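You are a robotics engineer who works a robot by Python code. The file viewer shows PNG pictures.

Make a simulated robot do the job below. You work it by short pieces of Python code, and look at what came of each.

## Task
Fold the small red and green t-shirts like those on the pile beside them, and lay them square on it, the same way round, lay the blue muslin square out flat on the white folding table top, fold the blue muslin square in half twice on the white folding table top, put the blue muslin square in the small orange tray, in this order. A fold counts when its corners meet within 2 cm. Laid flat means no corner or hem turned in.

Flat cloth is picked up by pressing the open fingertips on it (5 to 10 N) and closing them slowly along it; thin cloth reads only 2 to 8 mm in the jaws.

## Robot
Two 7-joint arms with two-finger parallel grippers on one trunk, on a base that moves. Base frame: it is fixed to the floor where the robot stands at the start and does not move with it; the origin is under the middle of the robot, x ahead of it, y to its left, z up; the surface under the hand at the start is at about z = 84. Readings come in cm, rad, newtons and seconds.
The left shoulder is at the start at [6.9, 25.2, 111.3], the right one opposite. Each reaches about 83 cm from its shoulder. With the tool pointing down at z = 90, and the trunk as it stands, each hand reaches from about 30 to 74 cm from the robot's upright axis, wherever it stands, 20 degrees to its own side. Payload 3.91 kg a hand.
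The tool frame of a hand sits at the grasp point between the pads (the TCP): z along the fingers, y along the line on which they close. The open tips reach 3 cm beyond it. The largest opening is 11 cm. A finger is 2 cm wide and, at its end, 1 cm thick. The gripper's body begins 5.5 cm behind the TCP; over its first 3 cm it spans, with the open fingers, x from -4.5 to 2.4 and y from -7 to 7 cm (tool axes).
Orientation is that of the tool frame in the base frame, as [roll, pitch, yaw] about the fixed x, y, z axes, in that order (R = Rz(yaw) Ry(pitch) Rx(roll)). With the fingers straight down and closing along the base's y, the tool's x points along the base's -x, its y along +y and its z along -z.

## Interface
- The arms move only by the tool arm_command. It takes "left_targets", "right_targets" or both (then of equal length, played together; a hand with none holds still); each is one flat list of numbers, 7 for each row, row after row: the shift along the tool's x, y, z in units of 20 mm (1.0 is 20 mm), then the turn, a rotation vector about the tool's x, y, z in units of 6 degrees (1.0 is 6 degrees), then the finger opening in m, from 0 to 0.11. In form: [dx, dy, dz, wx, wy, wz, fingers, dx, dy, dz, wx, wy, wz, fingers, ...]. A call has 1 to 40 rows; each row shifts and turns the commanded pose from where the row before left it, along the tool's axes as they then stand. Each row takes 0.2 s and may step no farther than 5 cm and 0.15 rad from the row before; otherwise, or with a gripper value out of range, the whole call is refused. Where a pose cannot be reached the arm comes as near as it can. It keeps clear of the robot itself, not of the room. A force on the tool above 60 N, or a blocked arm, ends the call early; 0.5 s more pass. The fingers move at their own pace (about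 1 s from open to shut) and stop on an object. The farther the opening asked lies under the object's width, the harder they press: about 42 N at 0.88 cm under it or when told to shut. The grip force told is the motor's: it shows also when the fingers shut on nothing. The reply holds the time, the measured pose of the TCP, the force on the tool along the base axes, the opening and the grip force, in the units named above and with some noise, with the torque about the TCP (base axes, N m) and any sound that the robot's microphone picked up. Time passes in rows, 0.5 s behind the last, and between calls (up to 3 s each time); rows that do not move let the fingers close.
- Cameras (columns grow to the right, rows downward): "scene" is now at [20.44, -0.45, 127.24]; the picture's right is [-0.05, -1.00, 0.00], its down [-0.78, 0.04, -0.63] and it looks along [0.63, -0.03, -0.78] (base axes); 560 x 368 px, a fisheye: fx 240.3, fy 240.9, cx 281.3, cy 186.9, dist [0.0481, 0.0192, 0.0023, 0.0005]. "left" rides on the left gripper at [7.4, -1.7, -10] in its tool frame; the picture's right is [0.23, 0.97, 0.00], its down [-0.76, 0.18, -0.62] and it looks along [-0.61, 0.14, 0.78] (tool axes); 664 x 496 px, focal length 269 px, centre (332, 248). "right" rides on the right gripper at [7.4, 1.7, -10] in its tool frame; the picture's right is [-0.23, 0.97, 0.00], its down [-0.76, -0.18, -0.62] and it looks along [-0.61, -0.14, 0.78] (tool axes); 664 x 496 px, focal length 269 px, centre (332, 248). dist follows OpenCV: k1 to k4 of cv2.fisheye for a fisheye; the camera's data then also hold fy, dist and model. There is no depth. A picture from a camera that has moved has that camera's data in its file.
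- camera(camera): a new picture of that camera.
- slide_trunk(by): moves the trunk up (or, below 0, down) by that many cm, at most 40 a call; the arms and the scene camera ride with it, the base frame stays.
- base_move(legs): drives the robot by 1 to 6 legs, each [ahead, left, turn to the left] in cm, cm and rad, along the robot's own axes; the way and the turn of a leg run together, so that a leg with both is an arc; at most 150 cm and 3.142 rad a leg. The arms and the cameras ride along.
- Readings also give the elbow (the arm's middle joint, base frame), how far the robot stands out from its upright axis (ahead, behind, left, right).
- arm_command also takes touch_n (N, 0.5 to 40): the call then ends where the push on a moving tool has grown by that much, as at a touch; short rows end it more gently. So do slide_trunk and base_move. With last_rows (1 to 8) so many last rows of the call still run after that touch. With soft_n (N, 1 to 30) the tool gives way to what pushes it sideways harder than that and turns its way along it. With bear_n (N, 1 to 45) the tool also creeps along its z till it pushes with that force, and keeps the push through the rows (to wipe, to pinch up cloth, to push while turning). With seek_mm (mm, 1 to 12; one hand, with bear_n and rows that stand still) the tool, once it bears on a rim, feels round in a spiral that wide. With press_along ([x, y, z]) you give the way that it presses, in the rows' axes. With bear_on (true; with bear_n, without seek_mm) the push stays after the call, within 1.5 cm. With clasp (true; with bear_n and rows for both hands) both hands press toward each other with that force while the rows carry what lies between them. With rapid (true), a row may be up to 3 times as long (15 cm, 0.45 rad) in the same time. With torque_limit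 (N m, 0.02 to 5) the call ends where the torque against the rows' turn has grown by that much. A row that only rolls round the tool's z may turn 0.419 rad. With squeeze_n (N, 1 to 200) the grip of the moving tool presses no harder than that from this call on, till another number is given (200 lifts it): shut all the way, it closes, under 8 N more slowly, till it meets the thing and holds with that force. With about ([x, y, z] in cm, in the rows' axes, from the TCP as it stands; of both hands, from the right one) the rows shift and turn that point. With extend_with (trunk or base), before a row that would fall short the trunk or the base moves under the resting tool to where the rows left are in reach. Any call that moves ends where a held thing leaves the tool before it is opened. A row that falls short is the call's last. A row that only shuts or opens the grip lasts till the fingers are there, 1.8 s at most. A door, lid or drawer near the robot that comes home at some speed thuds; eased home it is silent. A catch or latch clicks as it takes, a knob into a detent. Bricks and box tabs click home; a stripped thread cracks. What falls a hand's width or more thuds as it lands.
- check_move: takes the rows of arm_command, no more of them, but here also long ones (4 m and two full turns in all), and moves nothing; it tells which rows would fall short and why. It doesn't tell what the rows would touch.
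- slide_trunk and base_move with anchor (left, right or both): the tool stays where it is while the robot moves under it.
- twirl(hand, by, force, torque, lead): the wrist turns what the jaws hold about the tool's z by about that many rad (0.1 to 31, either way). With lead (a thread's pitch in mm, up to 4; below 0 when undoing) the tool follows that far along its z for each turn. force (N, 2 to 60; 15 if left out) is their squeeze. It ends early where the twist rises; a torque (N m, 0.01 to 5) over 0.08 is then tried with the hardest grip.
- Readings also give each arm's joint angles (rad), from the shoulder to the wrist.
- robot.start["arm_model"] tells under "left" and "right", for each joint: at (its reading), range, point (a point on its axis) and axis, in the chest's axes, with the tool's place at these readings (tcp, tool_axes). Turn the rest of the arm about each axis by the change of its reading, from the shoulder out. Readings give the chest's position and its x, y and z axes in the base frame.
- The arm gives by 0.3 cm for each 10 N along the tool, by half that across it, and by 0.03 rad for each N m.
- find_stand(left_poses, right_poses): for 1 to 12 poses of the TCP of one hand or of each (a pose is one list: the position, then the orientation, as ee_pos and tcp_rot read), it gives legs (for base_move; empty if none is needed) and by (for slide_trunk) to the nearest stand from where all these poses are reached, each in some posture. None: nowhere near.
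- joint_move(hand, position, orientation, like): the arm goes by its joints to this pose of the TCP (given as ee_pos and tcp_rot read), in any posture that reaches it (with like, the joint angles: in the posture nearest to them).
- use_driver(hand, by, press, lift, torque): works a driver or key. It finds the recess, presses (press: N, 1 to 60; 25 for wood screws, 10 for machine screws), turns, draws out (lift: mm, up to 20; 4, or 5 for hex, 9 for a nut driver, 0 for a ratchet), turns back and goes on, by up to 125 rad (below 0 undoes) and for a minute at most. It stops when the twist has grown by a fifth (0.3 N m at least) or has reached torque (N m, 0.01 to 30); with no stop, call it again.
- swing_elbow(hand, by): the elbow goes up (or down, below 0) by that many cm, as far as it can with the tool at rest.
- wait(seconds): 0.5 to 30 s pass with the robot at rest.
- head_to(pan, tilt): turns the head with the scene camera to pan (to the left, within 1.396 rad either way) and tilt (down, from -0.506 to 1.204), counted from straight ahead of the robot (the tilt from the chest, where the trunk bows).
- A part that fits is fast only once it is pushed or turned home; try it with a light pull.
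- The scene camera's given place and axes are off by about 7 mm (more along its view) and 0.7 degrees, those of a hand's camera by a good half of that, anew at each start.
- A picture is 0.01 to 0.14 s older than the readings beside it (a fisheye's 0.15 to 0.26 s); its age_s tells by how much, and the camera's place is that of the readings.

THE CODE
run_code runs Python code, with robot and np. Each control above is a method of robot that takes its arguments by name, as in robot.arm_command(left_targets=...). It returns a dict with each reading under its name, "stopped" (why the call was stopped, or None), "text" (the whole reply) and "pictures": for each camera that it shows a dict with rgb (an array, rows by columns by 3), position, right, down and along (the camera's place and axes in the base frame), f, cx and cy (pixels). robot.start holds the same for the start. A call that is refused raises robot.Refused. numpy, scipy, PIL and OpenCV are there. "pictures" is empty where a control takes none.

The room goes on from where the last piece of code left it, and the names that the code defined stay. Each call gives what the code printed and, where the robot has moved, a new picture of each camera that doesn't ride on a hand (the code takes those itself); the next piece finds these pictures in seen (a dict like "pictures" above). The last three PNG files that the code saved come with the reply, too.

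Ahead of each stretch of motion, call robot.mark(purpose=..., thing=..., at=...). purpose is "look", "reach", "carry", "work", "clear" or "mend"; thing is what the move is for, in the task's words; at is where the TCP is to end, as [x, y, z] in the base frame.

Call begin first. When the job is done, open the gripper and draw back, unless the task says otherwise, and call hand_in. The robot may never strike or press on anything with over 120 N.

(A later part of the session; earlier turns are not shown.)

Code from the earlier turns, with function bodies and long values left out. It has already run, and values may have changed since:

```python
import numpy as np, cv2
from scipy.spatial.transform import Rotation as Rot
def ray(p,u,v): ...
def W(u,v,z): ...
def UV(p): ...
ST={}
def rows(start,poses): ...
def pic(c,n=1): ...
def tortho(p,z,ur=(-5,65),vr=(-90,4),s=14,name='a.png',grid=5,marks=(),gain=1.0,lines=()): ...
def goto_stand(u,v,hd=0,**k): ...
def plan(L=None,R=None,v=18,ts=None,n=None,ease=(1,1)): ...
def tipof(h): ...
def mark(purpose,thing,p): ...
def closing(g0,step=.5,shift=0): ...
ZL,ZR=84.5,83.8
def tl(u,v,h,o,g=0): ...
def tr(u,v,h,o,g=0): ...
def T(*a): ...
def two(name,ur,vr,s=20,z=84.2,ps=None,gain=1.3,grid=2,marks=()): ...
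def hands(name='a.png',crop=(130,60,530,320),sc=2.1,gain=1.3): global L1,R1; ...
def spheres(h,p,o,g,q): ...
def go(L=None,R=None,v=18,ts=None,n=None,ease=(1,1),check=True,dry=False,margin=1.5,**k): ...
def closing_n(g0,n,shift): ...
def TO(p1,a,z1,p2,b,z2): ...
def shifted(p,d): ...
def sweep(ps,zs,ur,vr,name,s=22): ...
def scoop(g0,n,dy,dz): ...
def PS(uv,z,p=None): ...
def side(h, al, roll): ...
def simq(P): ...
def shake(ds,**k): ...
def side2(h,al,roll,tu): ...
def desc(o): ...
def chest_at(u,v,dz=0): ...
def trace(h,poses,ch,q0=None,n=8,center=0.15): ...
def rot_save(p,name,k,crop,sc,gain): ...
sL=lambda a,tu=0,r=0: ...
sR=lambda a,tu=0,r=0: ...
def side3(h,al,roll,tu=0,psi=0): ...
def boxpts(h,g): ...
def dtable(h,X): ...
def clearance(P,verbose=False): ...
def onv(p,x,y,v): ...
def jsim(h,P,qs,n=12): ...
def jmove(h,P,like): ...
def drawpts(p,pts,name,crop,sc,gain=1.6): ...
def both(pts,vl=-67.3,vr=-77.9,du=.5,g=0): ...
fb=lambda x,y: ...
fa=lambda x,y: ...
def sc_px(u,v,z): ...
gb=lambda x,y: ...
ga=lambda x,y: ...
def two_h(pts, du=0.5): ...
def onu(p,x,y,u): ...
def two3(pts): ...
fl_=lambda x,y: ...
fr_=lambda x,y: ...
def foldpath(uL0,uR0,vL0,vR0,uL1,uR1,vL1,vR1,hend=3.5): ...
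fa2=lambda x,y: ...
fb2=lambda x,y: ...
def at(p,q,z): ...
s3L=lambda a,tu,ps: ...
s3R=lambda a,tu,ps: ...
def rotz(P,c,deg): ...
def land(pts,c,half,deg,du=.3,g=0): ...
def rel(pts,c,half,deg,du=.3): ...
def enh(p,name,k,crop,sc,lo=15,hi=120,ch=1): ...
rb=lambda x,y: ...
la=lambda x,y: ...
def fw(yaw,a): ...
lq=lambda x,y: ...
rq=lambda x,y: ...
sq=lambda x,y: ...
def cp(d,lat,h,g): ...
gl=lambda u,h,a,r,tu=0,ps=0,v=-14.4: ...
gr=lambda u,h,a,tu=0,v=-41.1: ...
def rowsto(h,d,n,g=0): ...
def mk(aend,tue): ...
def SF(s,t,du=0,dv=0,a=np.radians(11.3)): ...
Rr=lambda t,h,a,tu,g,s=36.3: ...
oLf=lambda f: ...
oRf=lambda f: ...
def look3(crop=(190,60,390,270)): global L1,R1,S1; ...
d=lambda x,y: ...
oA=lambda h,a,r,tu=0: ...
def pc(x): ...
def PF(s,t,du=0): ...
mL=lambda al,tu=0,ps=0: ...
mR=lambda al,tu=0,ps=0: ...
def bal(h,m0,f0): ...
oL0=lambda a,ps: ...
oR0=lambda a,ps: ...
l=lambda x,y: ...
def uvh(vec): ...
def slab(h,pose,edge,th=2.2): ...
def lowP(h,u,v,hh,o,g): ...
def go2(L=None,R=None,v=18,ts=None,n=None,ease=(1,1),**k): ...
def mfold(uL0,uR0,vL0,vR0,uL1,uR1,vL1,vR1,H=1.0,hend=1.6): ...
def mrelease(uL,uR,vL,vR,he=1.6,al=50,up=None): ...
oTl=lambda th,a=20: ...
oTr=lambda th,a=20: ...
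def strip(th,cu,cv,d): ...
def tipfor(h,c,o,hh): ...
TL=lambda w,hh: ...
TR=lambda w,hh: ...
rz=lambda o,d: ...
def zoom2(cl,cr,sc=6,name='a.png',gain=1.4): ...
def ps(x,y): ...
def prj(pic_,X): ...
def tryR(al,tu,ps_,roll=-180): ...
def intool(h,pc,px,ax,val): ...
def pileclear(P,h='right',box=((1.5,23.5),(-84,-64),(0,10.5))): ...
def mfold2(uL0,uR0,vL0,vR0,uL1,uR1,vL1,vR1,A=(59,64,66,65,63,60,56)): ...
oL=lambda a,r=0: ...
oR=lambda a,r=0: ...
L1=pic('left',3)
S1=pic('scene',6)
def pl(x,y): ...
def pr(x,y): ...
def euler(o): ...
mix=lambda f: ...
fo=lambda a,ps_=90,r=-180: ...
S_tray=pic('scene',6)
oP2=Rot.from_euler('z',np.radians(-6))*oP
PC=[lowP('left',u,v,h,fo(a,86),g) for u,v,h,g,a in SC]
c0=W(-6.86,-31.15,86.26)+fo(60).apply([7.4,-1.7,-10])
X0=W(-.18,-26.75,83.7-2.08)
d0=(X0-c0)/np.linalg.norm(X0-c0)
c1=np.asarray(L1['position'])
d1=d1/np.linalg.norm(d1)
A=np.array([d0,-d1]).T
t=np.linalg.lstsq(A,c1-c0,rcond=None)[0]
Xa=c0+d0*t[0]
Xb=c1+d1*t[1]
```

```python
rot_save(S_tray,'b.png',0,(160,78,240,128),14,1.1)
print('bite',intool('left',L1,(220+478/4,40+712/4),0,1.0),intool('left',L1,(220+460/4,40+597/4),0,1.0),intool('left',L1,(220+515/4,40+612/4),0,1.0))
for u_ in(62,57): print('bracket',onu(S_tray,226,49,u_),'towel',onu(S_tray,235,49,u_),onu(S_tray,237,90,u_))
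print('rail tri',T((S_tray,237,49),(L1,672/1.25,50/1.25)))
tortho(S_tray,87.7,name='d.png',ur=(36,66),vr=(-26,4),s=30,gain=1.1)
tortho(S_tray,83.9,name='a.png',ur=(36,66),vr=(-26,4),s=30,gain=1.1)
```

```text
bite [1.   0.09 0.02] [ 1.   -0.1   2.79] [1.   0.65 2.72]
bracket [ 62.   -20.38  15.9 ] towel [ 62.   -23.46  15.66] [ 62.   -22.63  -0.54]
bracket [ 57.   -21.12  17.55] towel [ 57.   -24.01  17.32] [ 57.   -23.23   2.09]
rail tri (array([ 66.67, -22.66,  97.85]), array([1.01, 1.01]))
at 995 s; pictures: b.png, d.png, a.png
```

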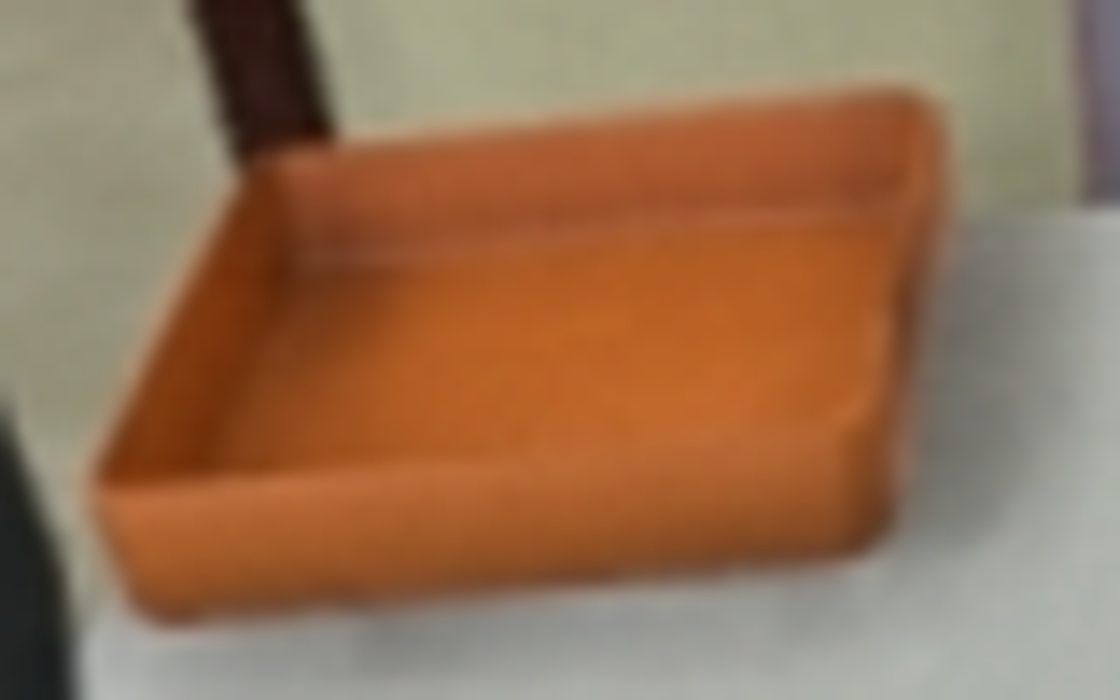

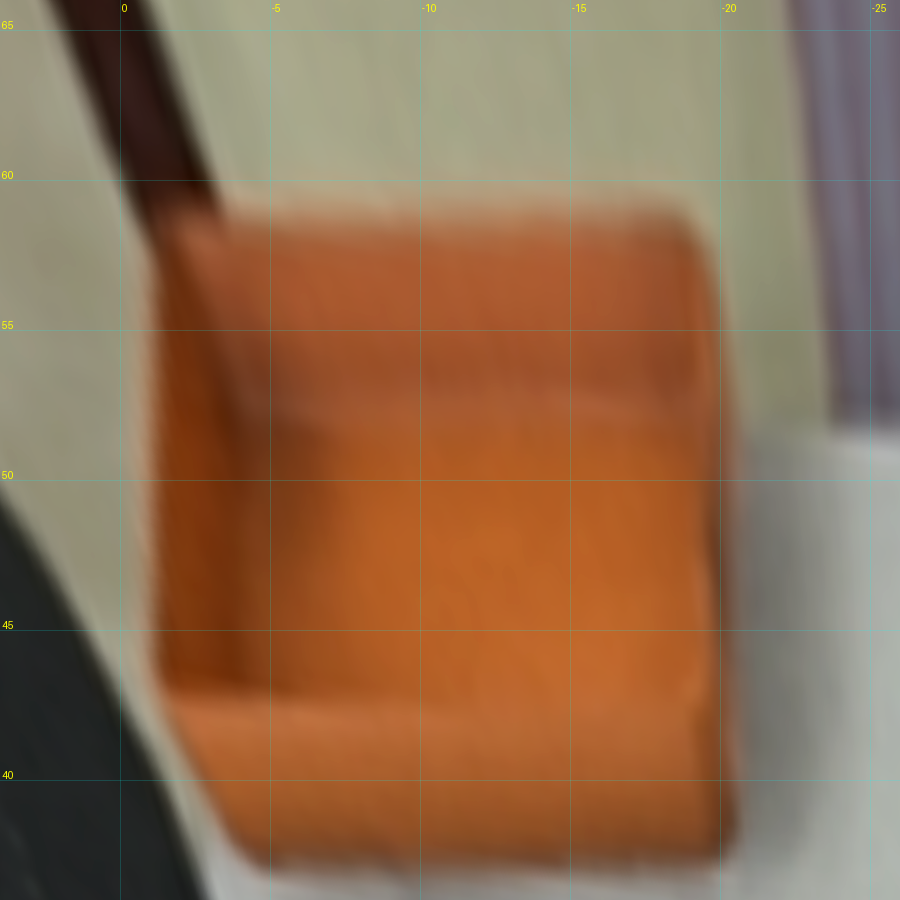

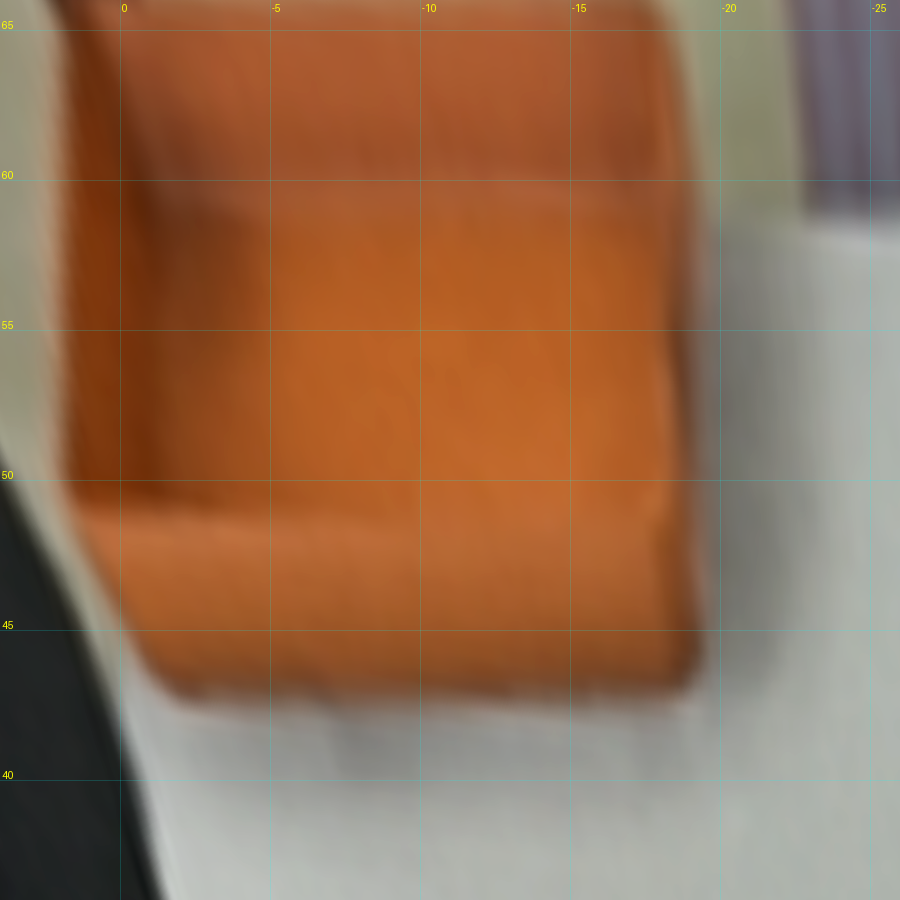

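```python
oRr=side3('right',25,-15,10,0)
mixr=lambda f:Rot.from_rotvec((oRr*oP2.inv()).as_rotvec()*f)*oP2
Rw=[tr(5.8,-33.2,3.2,oP2,0),tr(5.5,-38,8,mixr(.2),0),tr(3,-45,13,mixr(.55),1.5),tr(-1,-50,16,mixr(.85),3),tr(-3,-52,17,oRr,4)]
Lw=[tl(-.55,-32.8,.9,fo(66,86),0),tl(-.1,-32.7,3,fo(64,86),0),tl(2.8,-31.7,8,fo(61,86),0),tl(10.5,-25,13.3,fo(60,88),0),tl(25,-11.0,15.5,fo(60,90),0)]
go(L=Lw,R=Rw,margin=.2,dry=True,v=13)
P=plan(Lw,Rw,13,None,None,(1,1));print(min(x[0] for x in pileclear(P)))
for i in range(len(P['left'])):
    a=[np.asarray(P[h][i][0])+3*P[h][i][1].apply([0,0,1.]) for h in('left','right')]
    print(i,np.round(UV(a[0]),1),round(a[0][2]-ZL,1),np.round(UV(a[1]),1),round(a[1][2]-ZR,1))
```

```text
fingers to table min 0.90 end [14.73 16.02]
clear min 2.4 at row 5/19, end 34.5; body over table 6.5
  every row is in reach
10.6
0 [ -0.4 -32.8] 1.3 [  5.6 -32.7] 1.3
1 [ -0.1 -32.7] 3.0 [  5.8 -33. ] 2.5
2 [  0.8 -32.4] 5.1 [  5.8 -33.6] 4.0
3 [  2.1 -32. ] 7.1 [  5.7 -34.6] 5.2
4 [  3.4 -31.4] 8.6 [  5.7 -35.9] 6.4
5 [  4.8 -30.3] 10.0 [  5.6 -37.3] 7.4
6 [  6.4 -28.9] 11.3 [  5.4 -38.6] 8.5
7 [  8.1 -27.3] 12.3 [  5.2 -39.9] 9.5
8 [  9.7 -25.7] 13.1 [  4.7 -41.2] 10.4
9 [ 11.4 -24.2] 13.5 [  4.2 -42.5] 11.4
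10 [ 13.  -22.7] 13.9 [  3.6 -43.8] 12.2
11 [ 14.6 -21.2] 14.3 [  3.  -45.1] 13.0
12 [ 16.3 -19.6] 14.6 [  2.2 -46.3] 13.8
13 [ 18. -18.] 14.9 [  1.3 -47.4] 14.5
14 [ 19.7 -16.3] 15.2 [  0.3 -48.6] 15.2
15 [ 21.4 -14.7] 15.3 [ -0.7 -49.7] 15.8
16 [ 23.1 -12.9] 15.5 [ -1.8 -50.8] 16.4
17 [ 24.4 -11.6] 15.5 [ -2.6 -51.6] 16.8
18 [ 25. -11.] 15.5 [ -3. -52.] 17.0
at 995 s; pictures: scene
```

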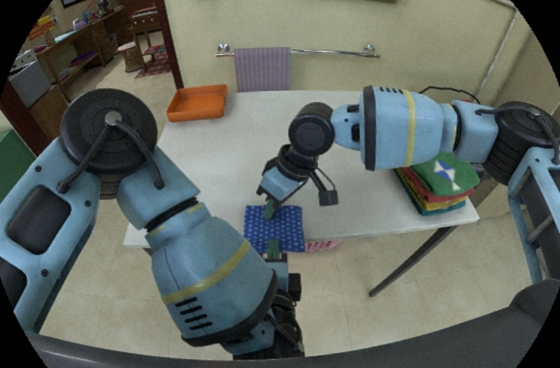

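```python
mark('clear','blue muslin square',Rw[-1])
go(R=[tr(5.9,-33.2,3.0,oP2,0),tr(6,-38,7.5,mixr(.2),0),tr(4.5,-43.5,11.5,mixr(.45),1)],v=18,margin=.2)
mark('carry','blue muslin square to the small orange tray',tl(48.5,-10.4,1.6,fo(35,90),0))
go(L=Lw[1:],R=Rw[3:],margin=.2,v=13)
print(tipof('left'),tipof('right'))
look3(crop=(130,60,330,260))
```

```text
fingers to table min 1.39 end [10.87]
clear min 4.1 at row 1/7, end 11.3; body over table 7.0
t=997.4 stop=None
 l pos [28.54  5.79 86.45] uv [ -3.46 -32.62] F [-0.1 -1.7 -1.3] open 0.28 grip 38 elbow [ 28.11  23.2  113.31]
 r pos [37.48 -5.67 97.96] uv [  4.64 -44.68] F [ 0.1 -0.8 -0.3] open 1.00 grip 0 elbow [ 24.61 -41.12 117.4 ]
 base [-9.67, 4.18, 0.067] chest [-4.68, 4.28, 112.3]
 rows 7
fingers to table min 1.39 end [14.73 16.02]
clear min 9.2 at row 5/19, end 34.5; body over table 9.8
t=1001.7 stop=None
 l pos [ 52.7   29.31 101.51] uv [ 22.3  -10.87] F [-0.3 -1.5 -1.3] open 0.28 grip 37 elbow [ 18.63  51.4  120.92]
 r pos [ 29.98 -14.75 103.46] uv [ -3.49 -53.21] F [ 0.1 -0.6  0. ] open 3.90 grip 0 elbow [ 13.52 -50.21 117.11]
 base [-9.67, 4.18, 0.067] chest [-4.68, 4.28, 112.33]
 rows 19
[ 24.91 -10.87 100.02] [ -3.01 -51.95 100.78]
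at 1002 s; pictures: scene, a.png, b.png
```

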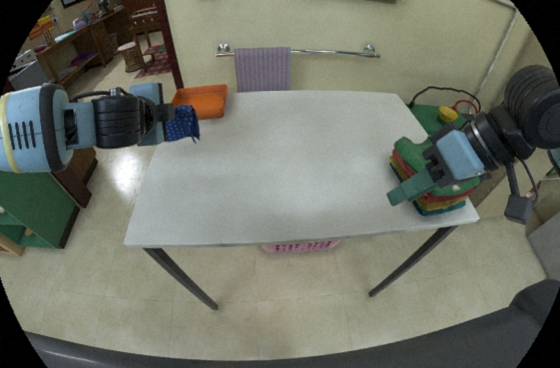

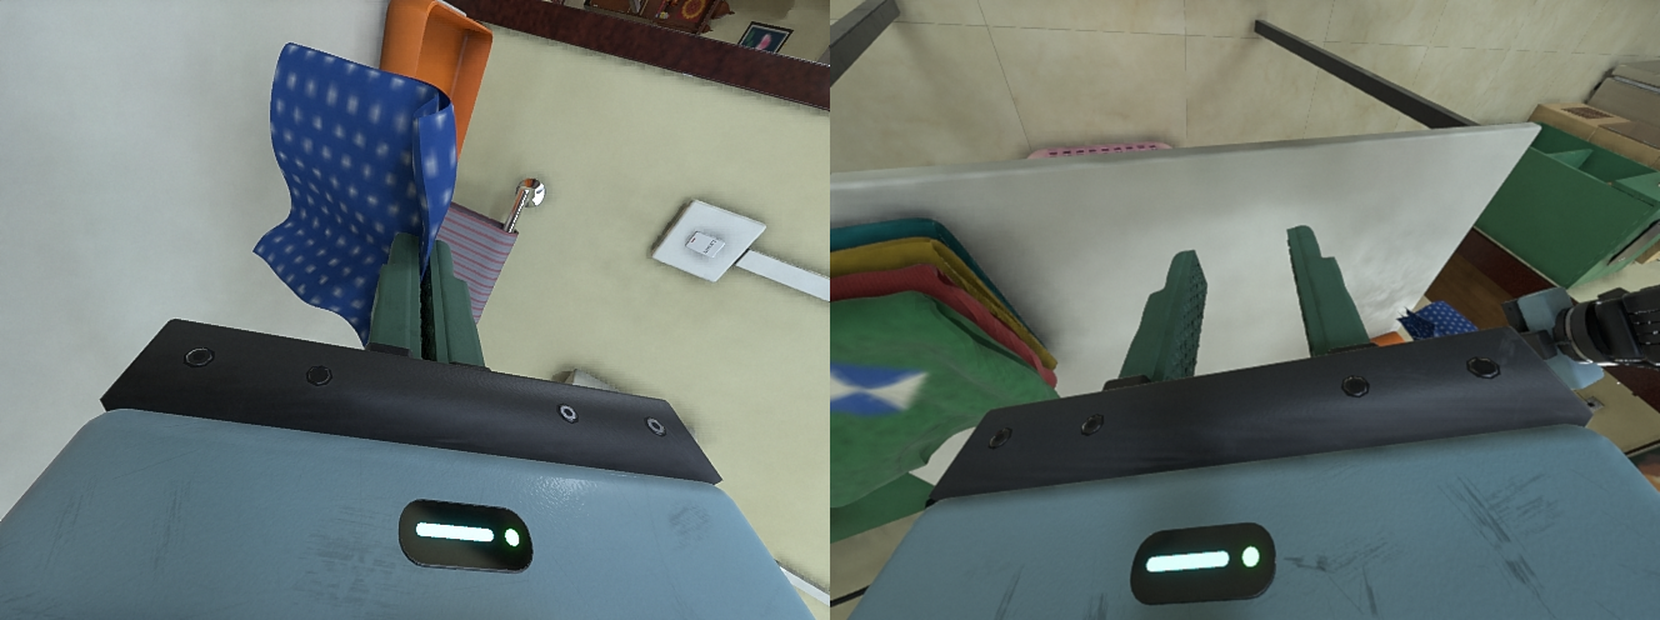

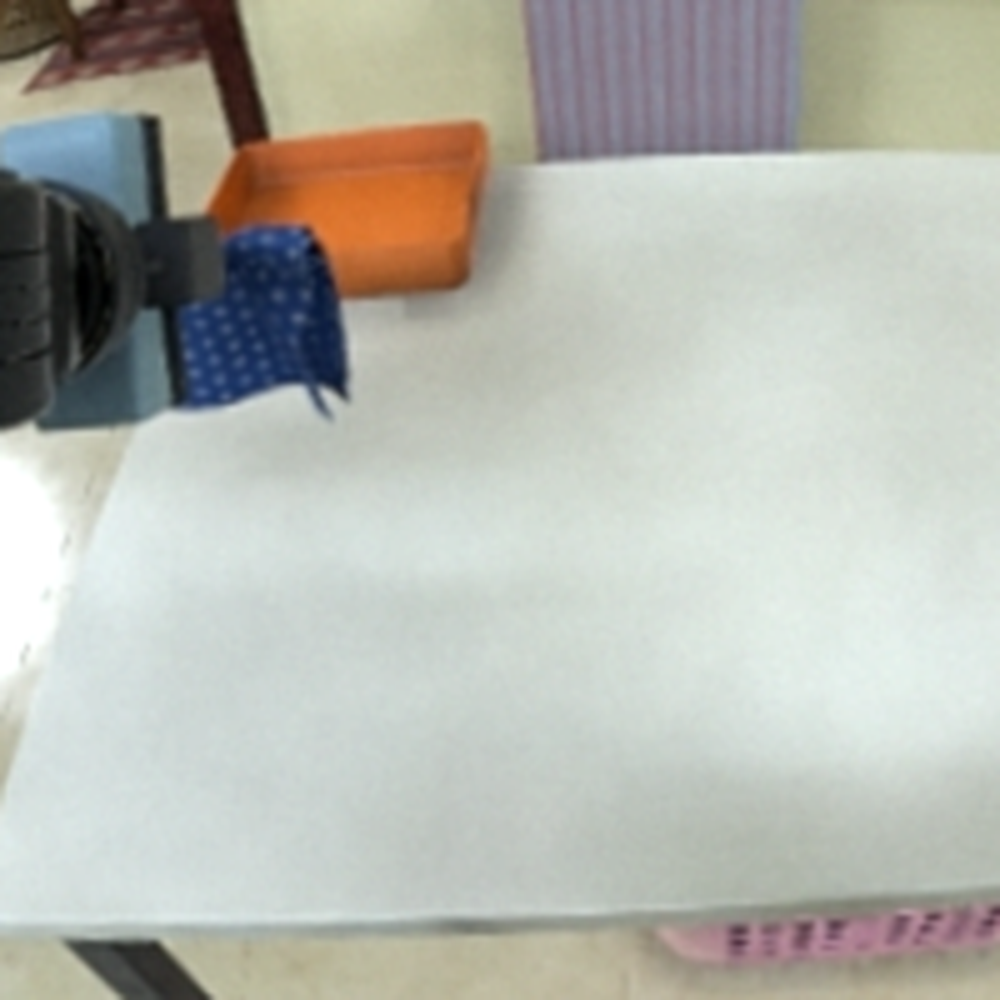

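```python
L0=L1;S0=S1
goto_stand(-29.6,-31.5)
print(tipof('left'),tipof('right'))
S1=pic('scene',6);L1=pic('left',3);R1=pic('right',3)
rot_save(S1,'b.png',0,(130,80,240,160),10,1.4)
rot_save(L1,'a.png',0,(170,0,460,310),4,1.4)
rot_save(R1,'d.png',0,(430,220,560,300),8,1.6)
```

```text
t=1003.8 stop=None
 l pos [ 64.5   30.44 101.59] uv [ 34.16 -10.58] F [-0.3 -1.7 -1.3] open 0.28 grip 38 elbow [ 30.4  52.5 120.9]
 r pos [ 41.89 -13.69 103.46] uv [  8.47 -52.99] F [ 0.  -0.7 -0.1] open 3.90 grip 0 elbow [ 25.59 -49.22 117.1 ]
 base [2.08, 4.65, 0.069] chest [7.15, 5.24, 112.29]
stand [-29.94 -31.88] -0.11659121359731987
[ 36.76 -10.57 100.1 ] [  8.94 -51.73 100.78]
at 1005 s; pictures: scene, b.png, a.png, d.png
```

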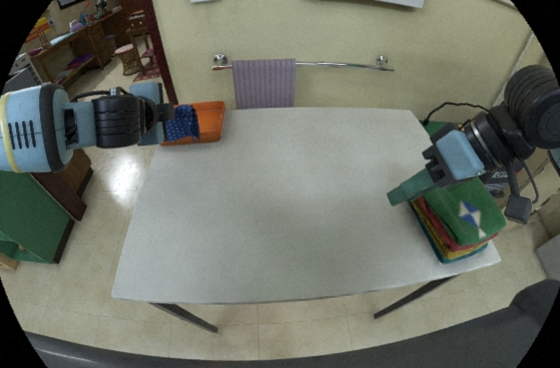

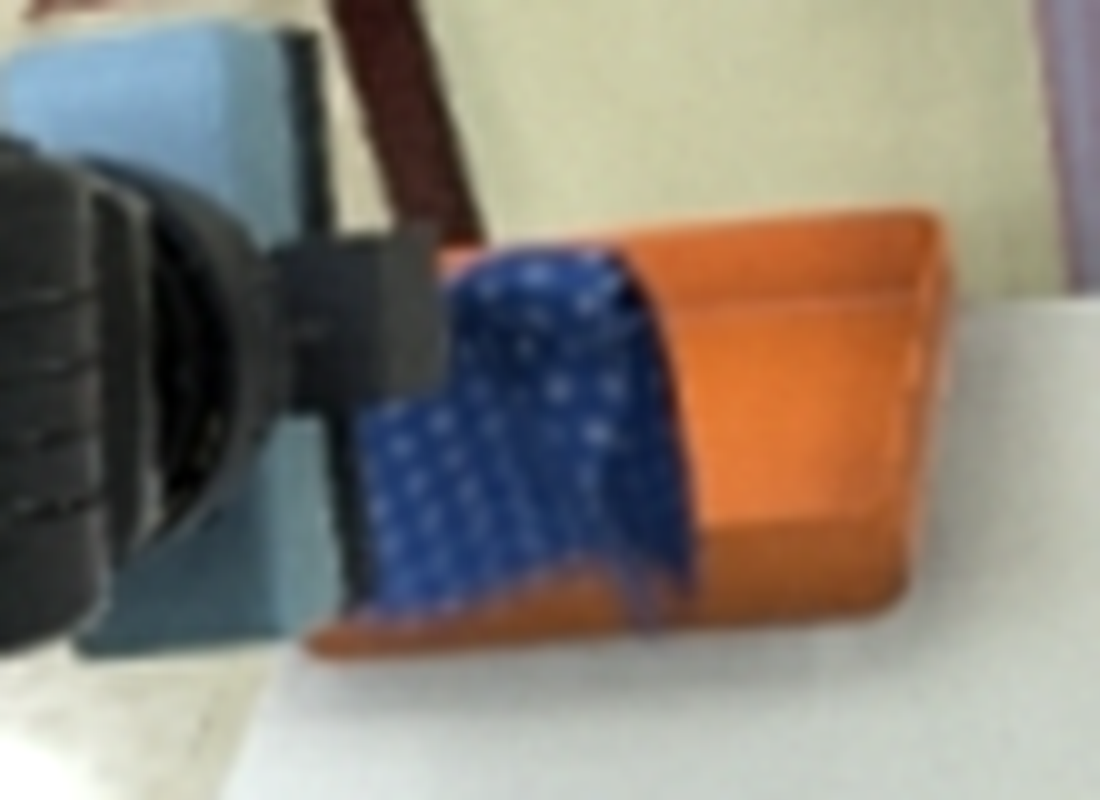

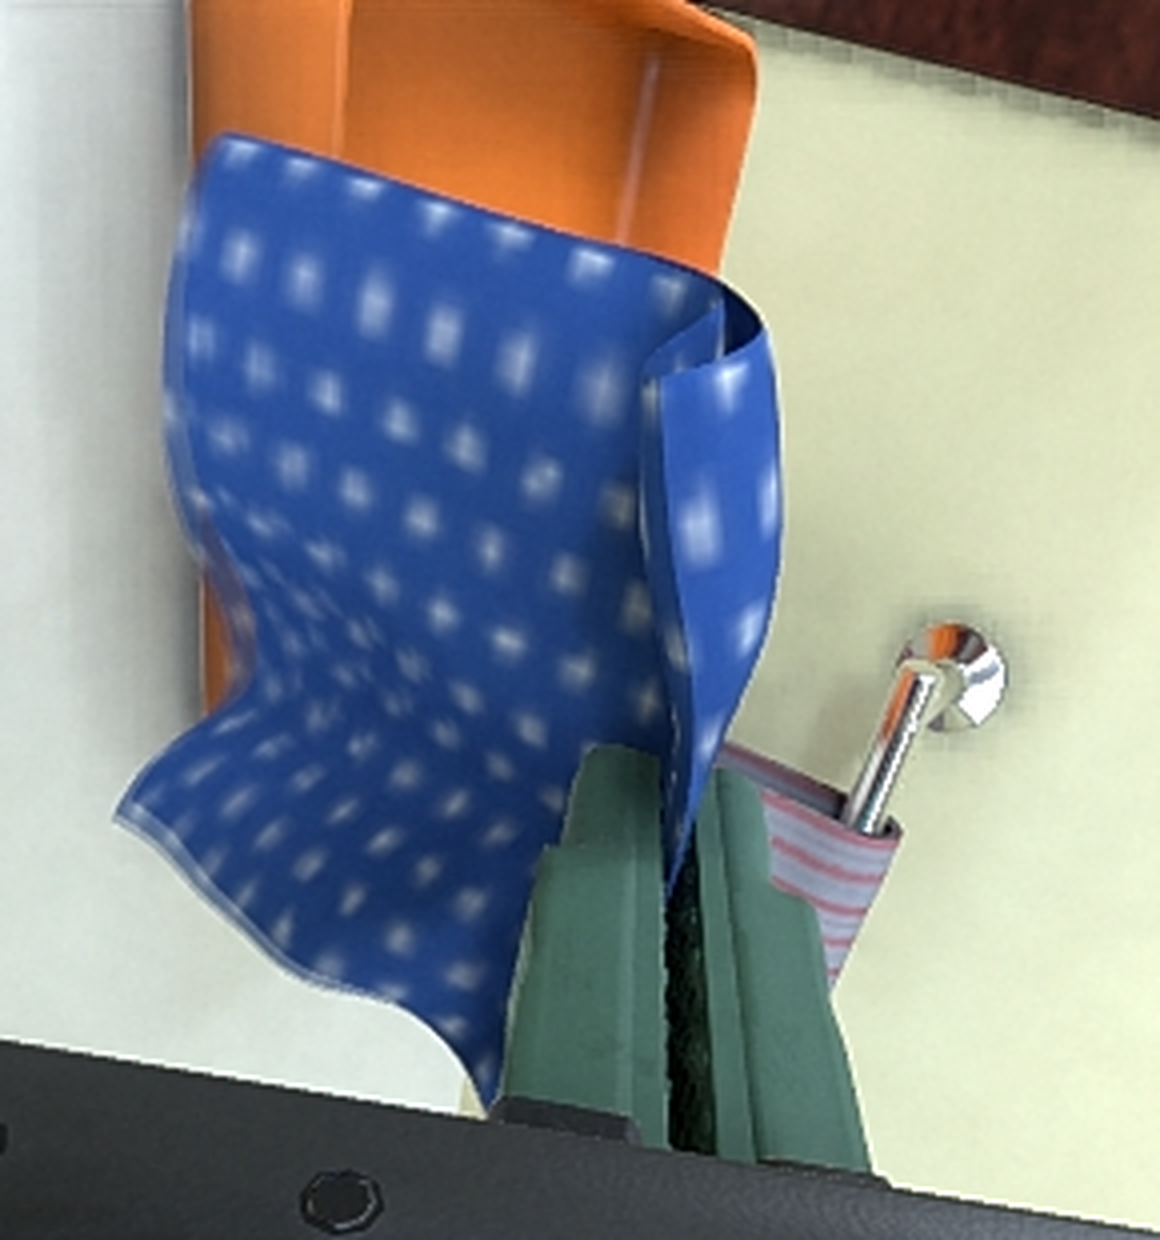

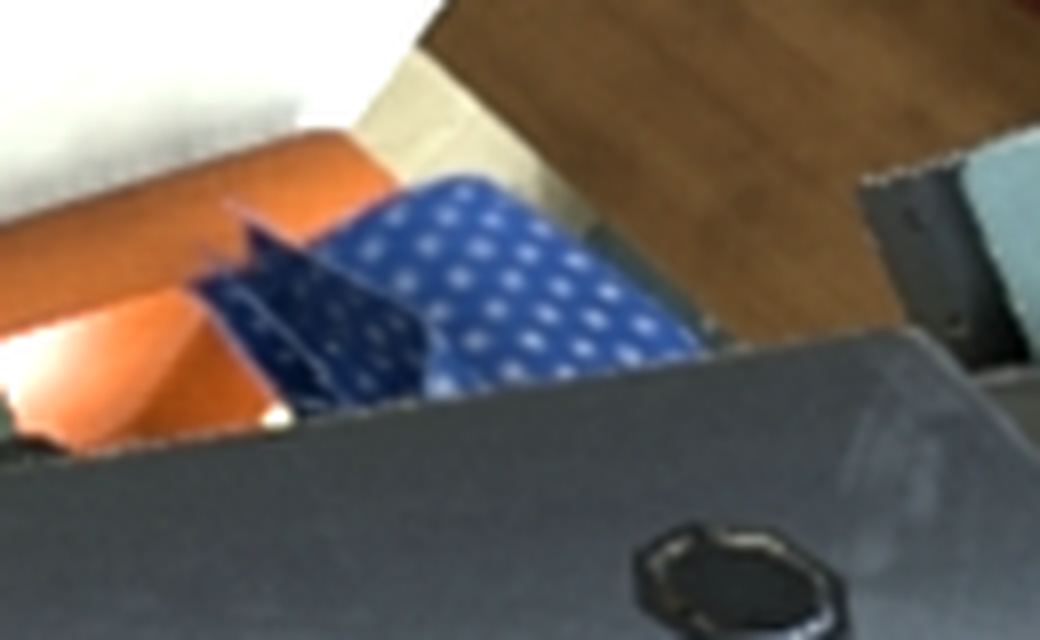

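```python
tp=tipof('left');print('tip',tp)
def rel(X): return np.round(np.r_[X[0][:2]-tp[:2],X[0][2]-tp[2]],1),X[1]
LO=globals().get('LOFF');print(LO)
print('RB L+S',rel(T((L1,198.25,205),(S1,195,143.5))),'L+R',rel(T((L1,198.25,205),(R1,458,245))),'S+R',rel(T((S1,195,143.5),(R1,458,245))))
print('LB L+R',rel(T((L1,225.5,33.3),(R1,489.4,241.9))))
print('RB top layer S+R',rel(T((S1,199,139.5),(R1,453.5,255))))
print('hem mid L+S',rel(T((L1,170+250/4,670/4),(S1,130+590/10,80+560/10))))
# tray from the two left-camera pictures
print('far-left rim corner',T((L1,170+753/4,45/4),(L0,491/1.25,32/1.25)))
def tr_pts(pc,pts,z): return [at(pc,q,z) for q in pts]
print('near base edge',tr_pts(L1,[(170+189/4,20/4),(170+200/4,690/4)],84.4))
for z in(87.9,88.4,88.9): print(z,'near rim',tr_pts(L1,[(170+348/4,10/4),(170+342/4,150/4)],z),'far rim',tr_pts(L1,[(170+757/4,70/4),(170+720/4,265/4)],z))
print('far floor line',tr_pts(L1,[(170+652/4,65/4),(170+622/4,235/4)],84.8))
for z in(87.2,87.7,88.2): print(z,'scene rim',tr_pts(S1,[(130+940/10,80+210/10),(130+905/10,80+515/10),(130+720/10,80+525/10),(130+600/10,80+235/10)],z))
print('scene base',tr_pts(S1,[(130+310/10,80+655/10),(130+600/10,80+637/10),(130+900/10,80+610/10)],83.8))
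```

```text
tip [ 36.76 -10.57 100.1 ]
[-0.6  -0.04 -0.7 ]
RB L+S (array([ -1.1,  -4.5, -10. ]), array([0.35, 0.35])) L+R (array([ -0.8,  -4.8, -10.4]), array([0.35, 0.35])) S+R (array([ -0.5,  -4.1, -11. ]), array([0.01, 0.01]))
LB L+R (array([  1.6,   5.8, -10.3]), array([0.33, 0.33]))
RB top layer S+R (array([  0.8,  -5.1, -10.3]), array([0.43, 0.43]))
hem mid L+S (array([ 2. , -2.3, -9.9]), array([0.36, 0.36]))
far-left rim corner (array([62.04, -0.56, 86.38]), array([0.06, 0.06]))
near base edge [array([43.2, -3.8]), array([ 43.3, -17. ])]
87.9 near rim [array([43.4, -3. ]), array([43.5, -4.9])] far rim [array([59.5, -1.2]), array([60.1, -5.8])]
88.4 near rim [array([42.9, -3. ]), array([42.9, -4.9])] far rim [array([58.4, -1.3]), array([59. , -5.7])]
88.9 near rim [array([42.3, -3. ]), array([42.4, -4.8])] far rim [array([57.4, -1.4]), array([58. , -5.6])]
far floor line [array([59.2, -1.8]), array([59.3, -5.8])]
87.2 scene rim [array([ 59.2, -19.4]), array([ 43. , -20.2]), array([ 43.1, -14.9]), array([59.5, -7.9])]
87.7 scene rim [array([ 58.3, -19.6]), array([ 42.3, -20.3]), array([ 42.5, -15.1]), array([58.7, -8.2])]
88.2 scene rim [array([ 57.5, -19.7]), array([ 41.6, -20.5]), array([ 41.8, -15.3]), array([57.8, -8.5])]
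scene base [array([43.1, -1.4]), array([ 42.8, -10.6]), array([ 43. , -19.4])]
at 1005 s; pictures: none, as the robot has not moved
```

```python
def trayclear(pose,h='left'):
    p,o,g=pose;M=o.as_matrix()
    def box(xs,ys,zs): return np.array([[x,y,z] for x in xs for y in ys for z in zs])
    parts={'fing':np.vstack([box([-1,1],[s*g/2,s*(g/2+.5),s*(g/2+1)],np.linspace(0,3,7)) for s in (1,-1)]+[box([-1,1],[s*g/2,s*(g/2+1),s*(g/2+1.9)],np.linspace(-5.5,0,23)) for s in (1,-1)]),
           'body':np.vstack([box(np.linspace(-4.5,2.4,4),np.linspace(-7,7,29),np.linspace(-8.5,-5.5,7)),box(np.linspace(-4.5,4.5,4),np.linspace(-7,7,29),np.linspace(-12.5,-8.5,9))])}
    walls=[((43.0,43.5),(-19.9,-.9)),((58.9,59.5),(-19.9,-.9)),((43,59.5),(-1.5,-.9)),((43,59.5),(-19.9,-19.3))]
    out={}
    for k,Q in parts.items():
        X=p+Q@M.T;Y=np.array([np.r_[UV(x),x[2]-84.4] for x in X]);d=1e9
        for (a,b) in walls:
            lo=np.array([a[0],b[0],0]);hi=np.array([a[1],b[1],4.0]);d=min(d,np.linalg.norm(np.maximum(0,np.maximum(lo-Y,Y-hi)),axis=1).min())
        out[k]=(round(float(d),1),round(float(Y[:,2].min()),1))
    return out
vT=-10.4
LA=[tl(48,vT-.1,16.3,fo(67,93),0),tl(59.3,vT-.2,15.2,fo(75,97),0)]
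LB=[tl(59.5,vT-.2,10.9,fo(73,97),0),tl(56.6,vT-.1,10.1,fo(63,94),0),tl(53.9,vT,8.1,fo(53,92),0),tl(51.8,vT,5.3,fo(44,90),0),tl(50.1,vT,2.9,fo(38,90),0),tl(48.7,vT,1.7,fo(35,90),0)]
go(L=LA+LB,dry=True,margin=.2,v=12)
for q in LA+LB: print(trayclear(q))
print('bracket',T((L1,170+955/4,678/4),(S1,220.5,61)),T((L0,531/1.25,191/1.25),(S1,220.5,61)))
```

```text
fingers to table min 1.23 end [1.23]
clear min 34.8 at row 1/24, end 40.1; body over table 4.7
  every row is in reach
{'fing': (11.9, 15.5), 'body': (10.7, 13.3)}
{'fing': (10.3, 14.2), 'body': (7.4, 10.7)}
{'fing': (6.0, 10.0), 'body': (4.1, 6.8)}
{'fing': (5.9, 9.3), 'body': (4.4, 7.8)}
{'fing': (6.5, 7.4), 'body': (3.7, 7.7)}
{'fing': (5.0, 4.7), 'body': (3.4, 6.7)}
{'fing': (2.7, 2.4), 'body': (3.3, 5.4)}
{'fing': (1.1, 1.2), 'body': (3.4, 4.7)}
bracket (array([ 70.63, -17.86,  97.23]), array([0.71, 0.71])) (array([ 71.  , -17.78,  96.97]), array([0.61, 0.61]))
at 1006 s; pictures: scene
```

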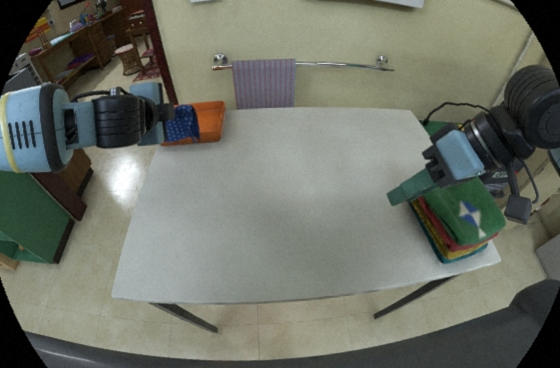

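```python
LA=[tl(48,vT-.1,16.5,fo(67,93),0),tl(59.3,vT-.2,16.0,fo(75,97),0)]
go(L=LA,margin=.2,v=11)
tp=tipof('left');print(tp)
S1=pic('scene',4);L1=pic('left',2);R1=pic('right',2)
rot_save(S1,'b.png',0,(150,55,250,145),10,1.4)
rot_save(L1,'a.png',0,(60,0,460,330),3,1.4)
rot_save(R1,'d.png',0,(400,220,560,310),7,1.6)
```

```text
fingers to table min 14.93 end [15.13]
clear min 34.9 at row 1/12, end 37.5; body over table 11.5
t=1009.0 stop=None
 l pos [ 86.85  31.58 101.31] uv [ 56.53 -11.03] F [-0.3 -1.8 -0.9] open 0.28 grip 38 elbow [ 39.91  36.79 112.61]
 r pos [ 41.96 -13.68 103.45] uv [  8.54 -52.99] F [ 0.2 -0.6 -0.1] open 3.90 grip 0 elbow [ 25.59 -49.22 117.1 ]
 base [2.11, 4.65, 0.069] chest [7.22, 5.24, 112.36]
 rows 12
[ 59.41 -10.67 100.54]
at 1009 s; pictures: scene, b.png, a.png, d.png
```

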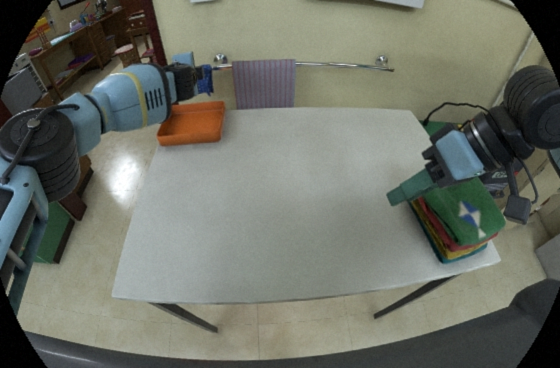

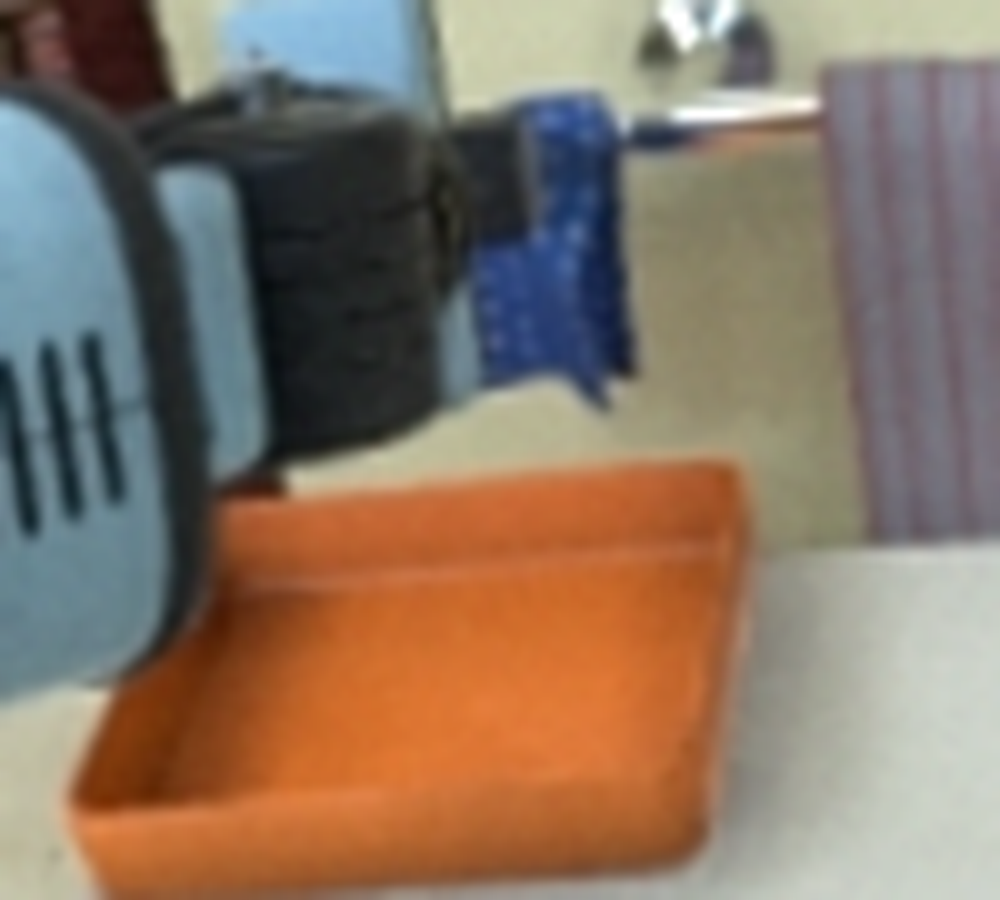

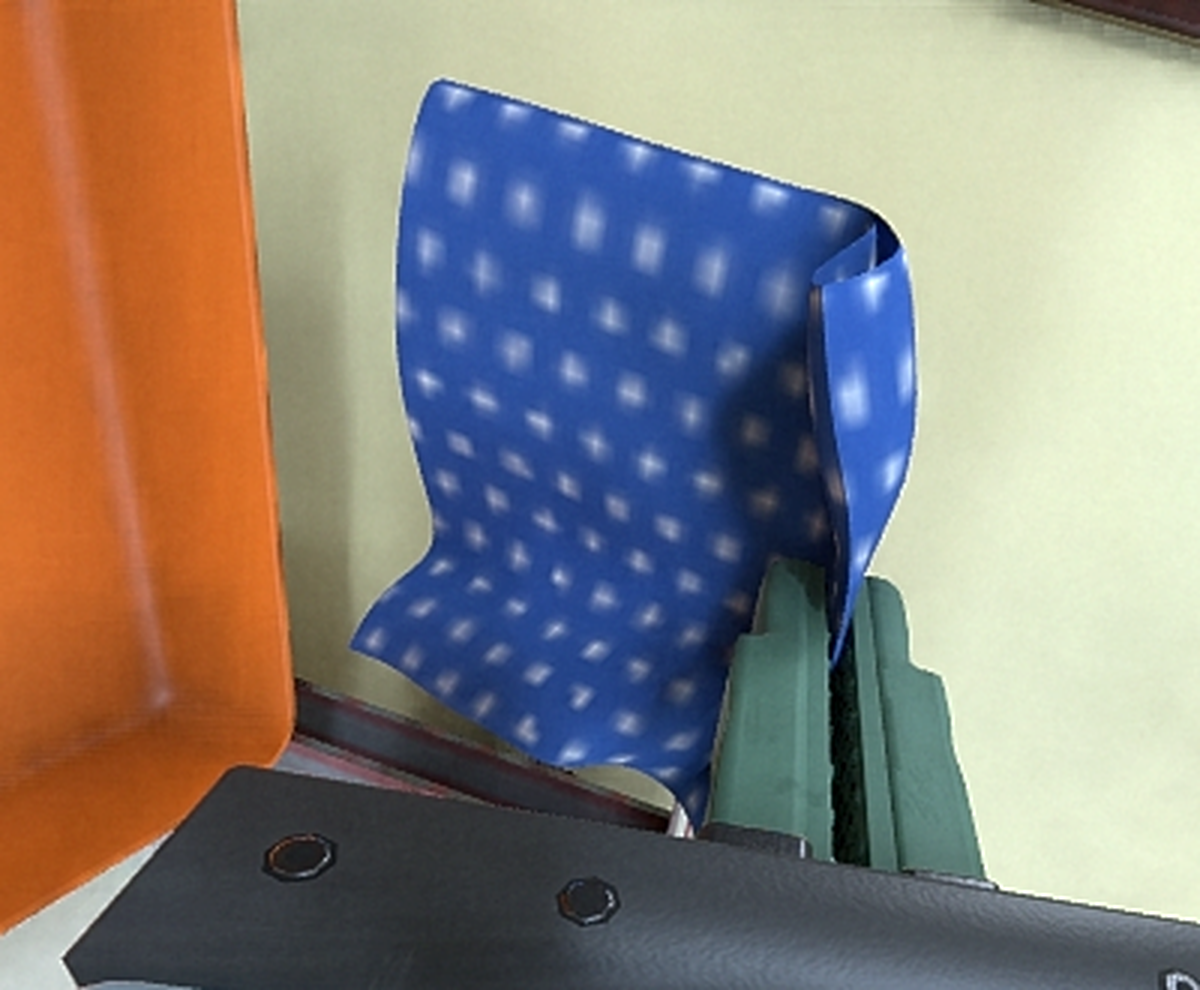

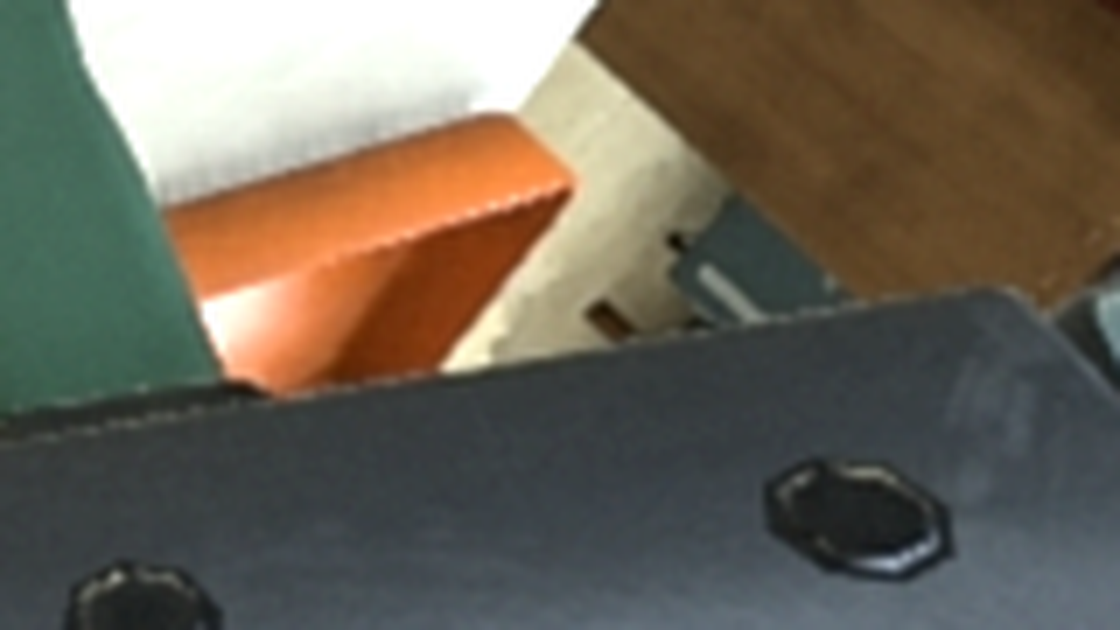

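```python
pa=lambda x,y:(60+x/3,y/3)
pb=lambda x,y:(150+x/10,55+y/10)
print('corner',T((L1,*pa(350,647)),(S1,*pb(607,410))))
print('rim far-right',T((L1,*pa(293,735)),(S1,*pb(742,465))))
for v_ in(-14.5,-15.3,-16): print(v_,onv(L1,*pa(350,647),v_))
for z in(87.9,88.4,88.9): print(z,[at(L1,pa(*q),z) for q in[(238,20),(268,400),(293,700)]])
print('floor line',[at(L1,pa(*q),84.9) for q in[(40,20),(110,400),(160,700)]])
print(np.round(UV(L1['position']),1),L1['position'][2]-84.4)
```

```text
corner (array([ 59.84, -15.42,  89.74]), array([0.54, 0.54]))
rim far-right (array([ 60.72, -19.4 ,  86.99]), array([0.72, 0.72]))
-14.5 [ 58.63 -14.5    7.69]
-15.3 [ 59.77 -15.3    6.76]
-16 [ 60.77 -16.     5.95]
87.9 [array([60.7, -4.5]), array([ 60.8, -10.8]), array([ 60.8, -18.2])]
88.4 [array([60.2, -4.5]), array([ 60.2, -10.6]), array([ 60.3, -17.8])]
88.9 [array([59.6, -4.5]), array([ 59.7, -10.4]), array([ 59.8, -17.3])]
floor line [array([59.8, -5.4]), array([ 59.9, -11.6]), array([ 59.9, -18.9])]
[45.3 -5.1] 17.87524649860147
at 1009 s; pictures: none, as the robot has not moved
```

```python
for u_,a_,ps_ in[(60.6,78,97),(61.0,78,97),(61.4,78,97),(61,80,100),(61,75,97)]:
    P=plan([tl(u_,vT-.2,15,fo(a_,ps_),0),tl(u_,vT-.2,11.2,fo(a_,ps_),0)],None,8,None,5,(1,1))
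    r=robot.check_move(left_targets=rows('left',P['left']) if False else [float(x) for x in np.ravel(rowsto('left',P['left']))]) if False else None
    print(u_,a_,ps_,trayclear(P['left'][-1]));go(L=[tl(u_,vT-.2,15,fo(a_,ps_),0),tl(u_,vT-.2,11.2,fo(a_,ps_),0)],n=5,dry=True,margin=.2)
print(ST['left_joint angles'])
```

```text
60.6 78 97 {'fing': (6.2, 10.1), 'body': (3.6, 6.2)}
fingers to table min 10.26 end [10.26]
clear min 35.8 at row 5/5, end 35.8; body over table 6.2
  every row is in reach
61.0 78 97 {'fing': (6.2, 10.1), 'body': (3.7, 6.2)}
fingers to table min 10.27 end [10.27]
clear min 34.7 at row 5/5, end 34.7; body over table 6.2
  every row is in reach
61.4 78 97 {'fing': (6.1, 10.1), 'body': (3.8, 6.2)}
fingers to table min 10.28 end [10.28]
clear min 32.2 at row 5/5, end 32.2; body over table 6.2
  every row is in reach
61 80 100 {'fing': (6.0, 9.9), 'body': (3.1, 5.9)}
fingers to table min 10.20 end [10.2]
clear min 31.5 at row 5/5, end 31.5; body over table 5.9
  every row is in reach
61 75 97 {'fing': (6.3, 10.2), 'body': (4.1, 6.7)}
fingers to table min 10.36 end [10.36]
clear min 34.3 at row 5/5, end 34.3; body over table 6.7
  every row is in reach
[2.152, 0.195, -2.068, 0.726, 0.51, -0.562, 0.058]
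at 1009 s; pictures: scene
```

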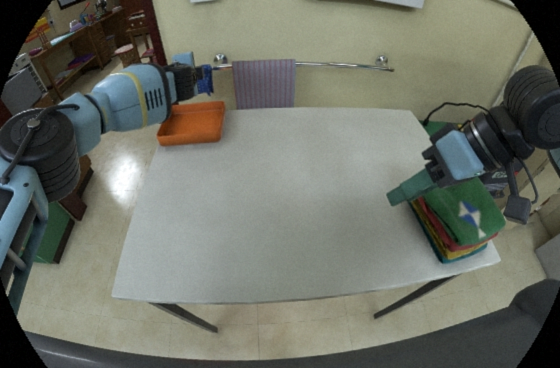

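```python
go(L=[tl(60.7,vT-.2,14.8,fo(77,98),0),tl(60.8,vT-.2,11.3,fo(77,98),0)],n=6,margin=.2)
tp=tipof('left');print(tp,ST['left_joint angles'])
S1=pic('scene',4);L1=pic('left',2)
rot_save(S1,'b.png',0,(150,55,250,145),10,1.4)
rot_save(L1,'a.png',0,(60,0,460,330),3,1.4)
```

```text
fingers to table min 10.40 end [10.4]
clear min 35.0 at row 6/6, end 35.0; body over table 6.5
t=1011.1 stop=None
 l pos [88.16 31.74 96.43] uv [ 57.85 -10.96] F [-0.7 -1.8 -1.1] open 0.28 grip 38 elbow [ 40.31  32.31 107.38]
 r pos [ 41.96 -13.69 103.46] uv [  8.54 -53.  ] F [ 0.3 -0.6 -0.2] open 3.90 grip 0 elbow [ 25.59 -49.22 117.1 ]
 base [2.11, 4.65, 0.069] chest [7.21, 5.24, 112.36]
 rows 6
[ 60.74 -10.56  95.75] [1.995, 0.061, -2.053, 0.41, 0.412, -0.435, 0.122]
at 1012 s; pictures: scene, b.png, a.png
```

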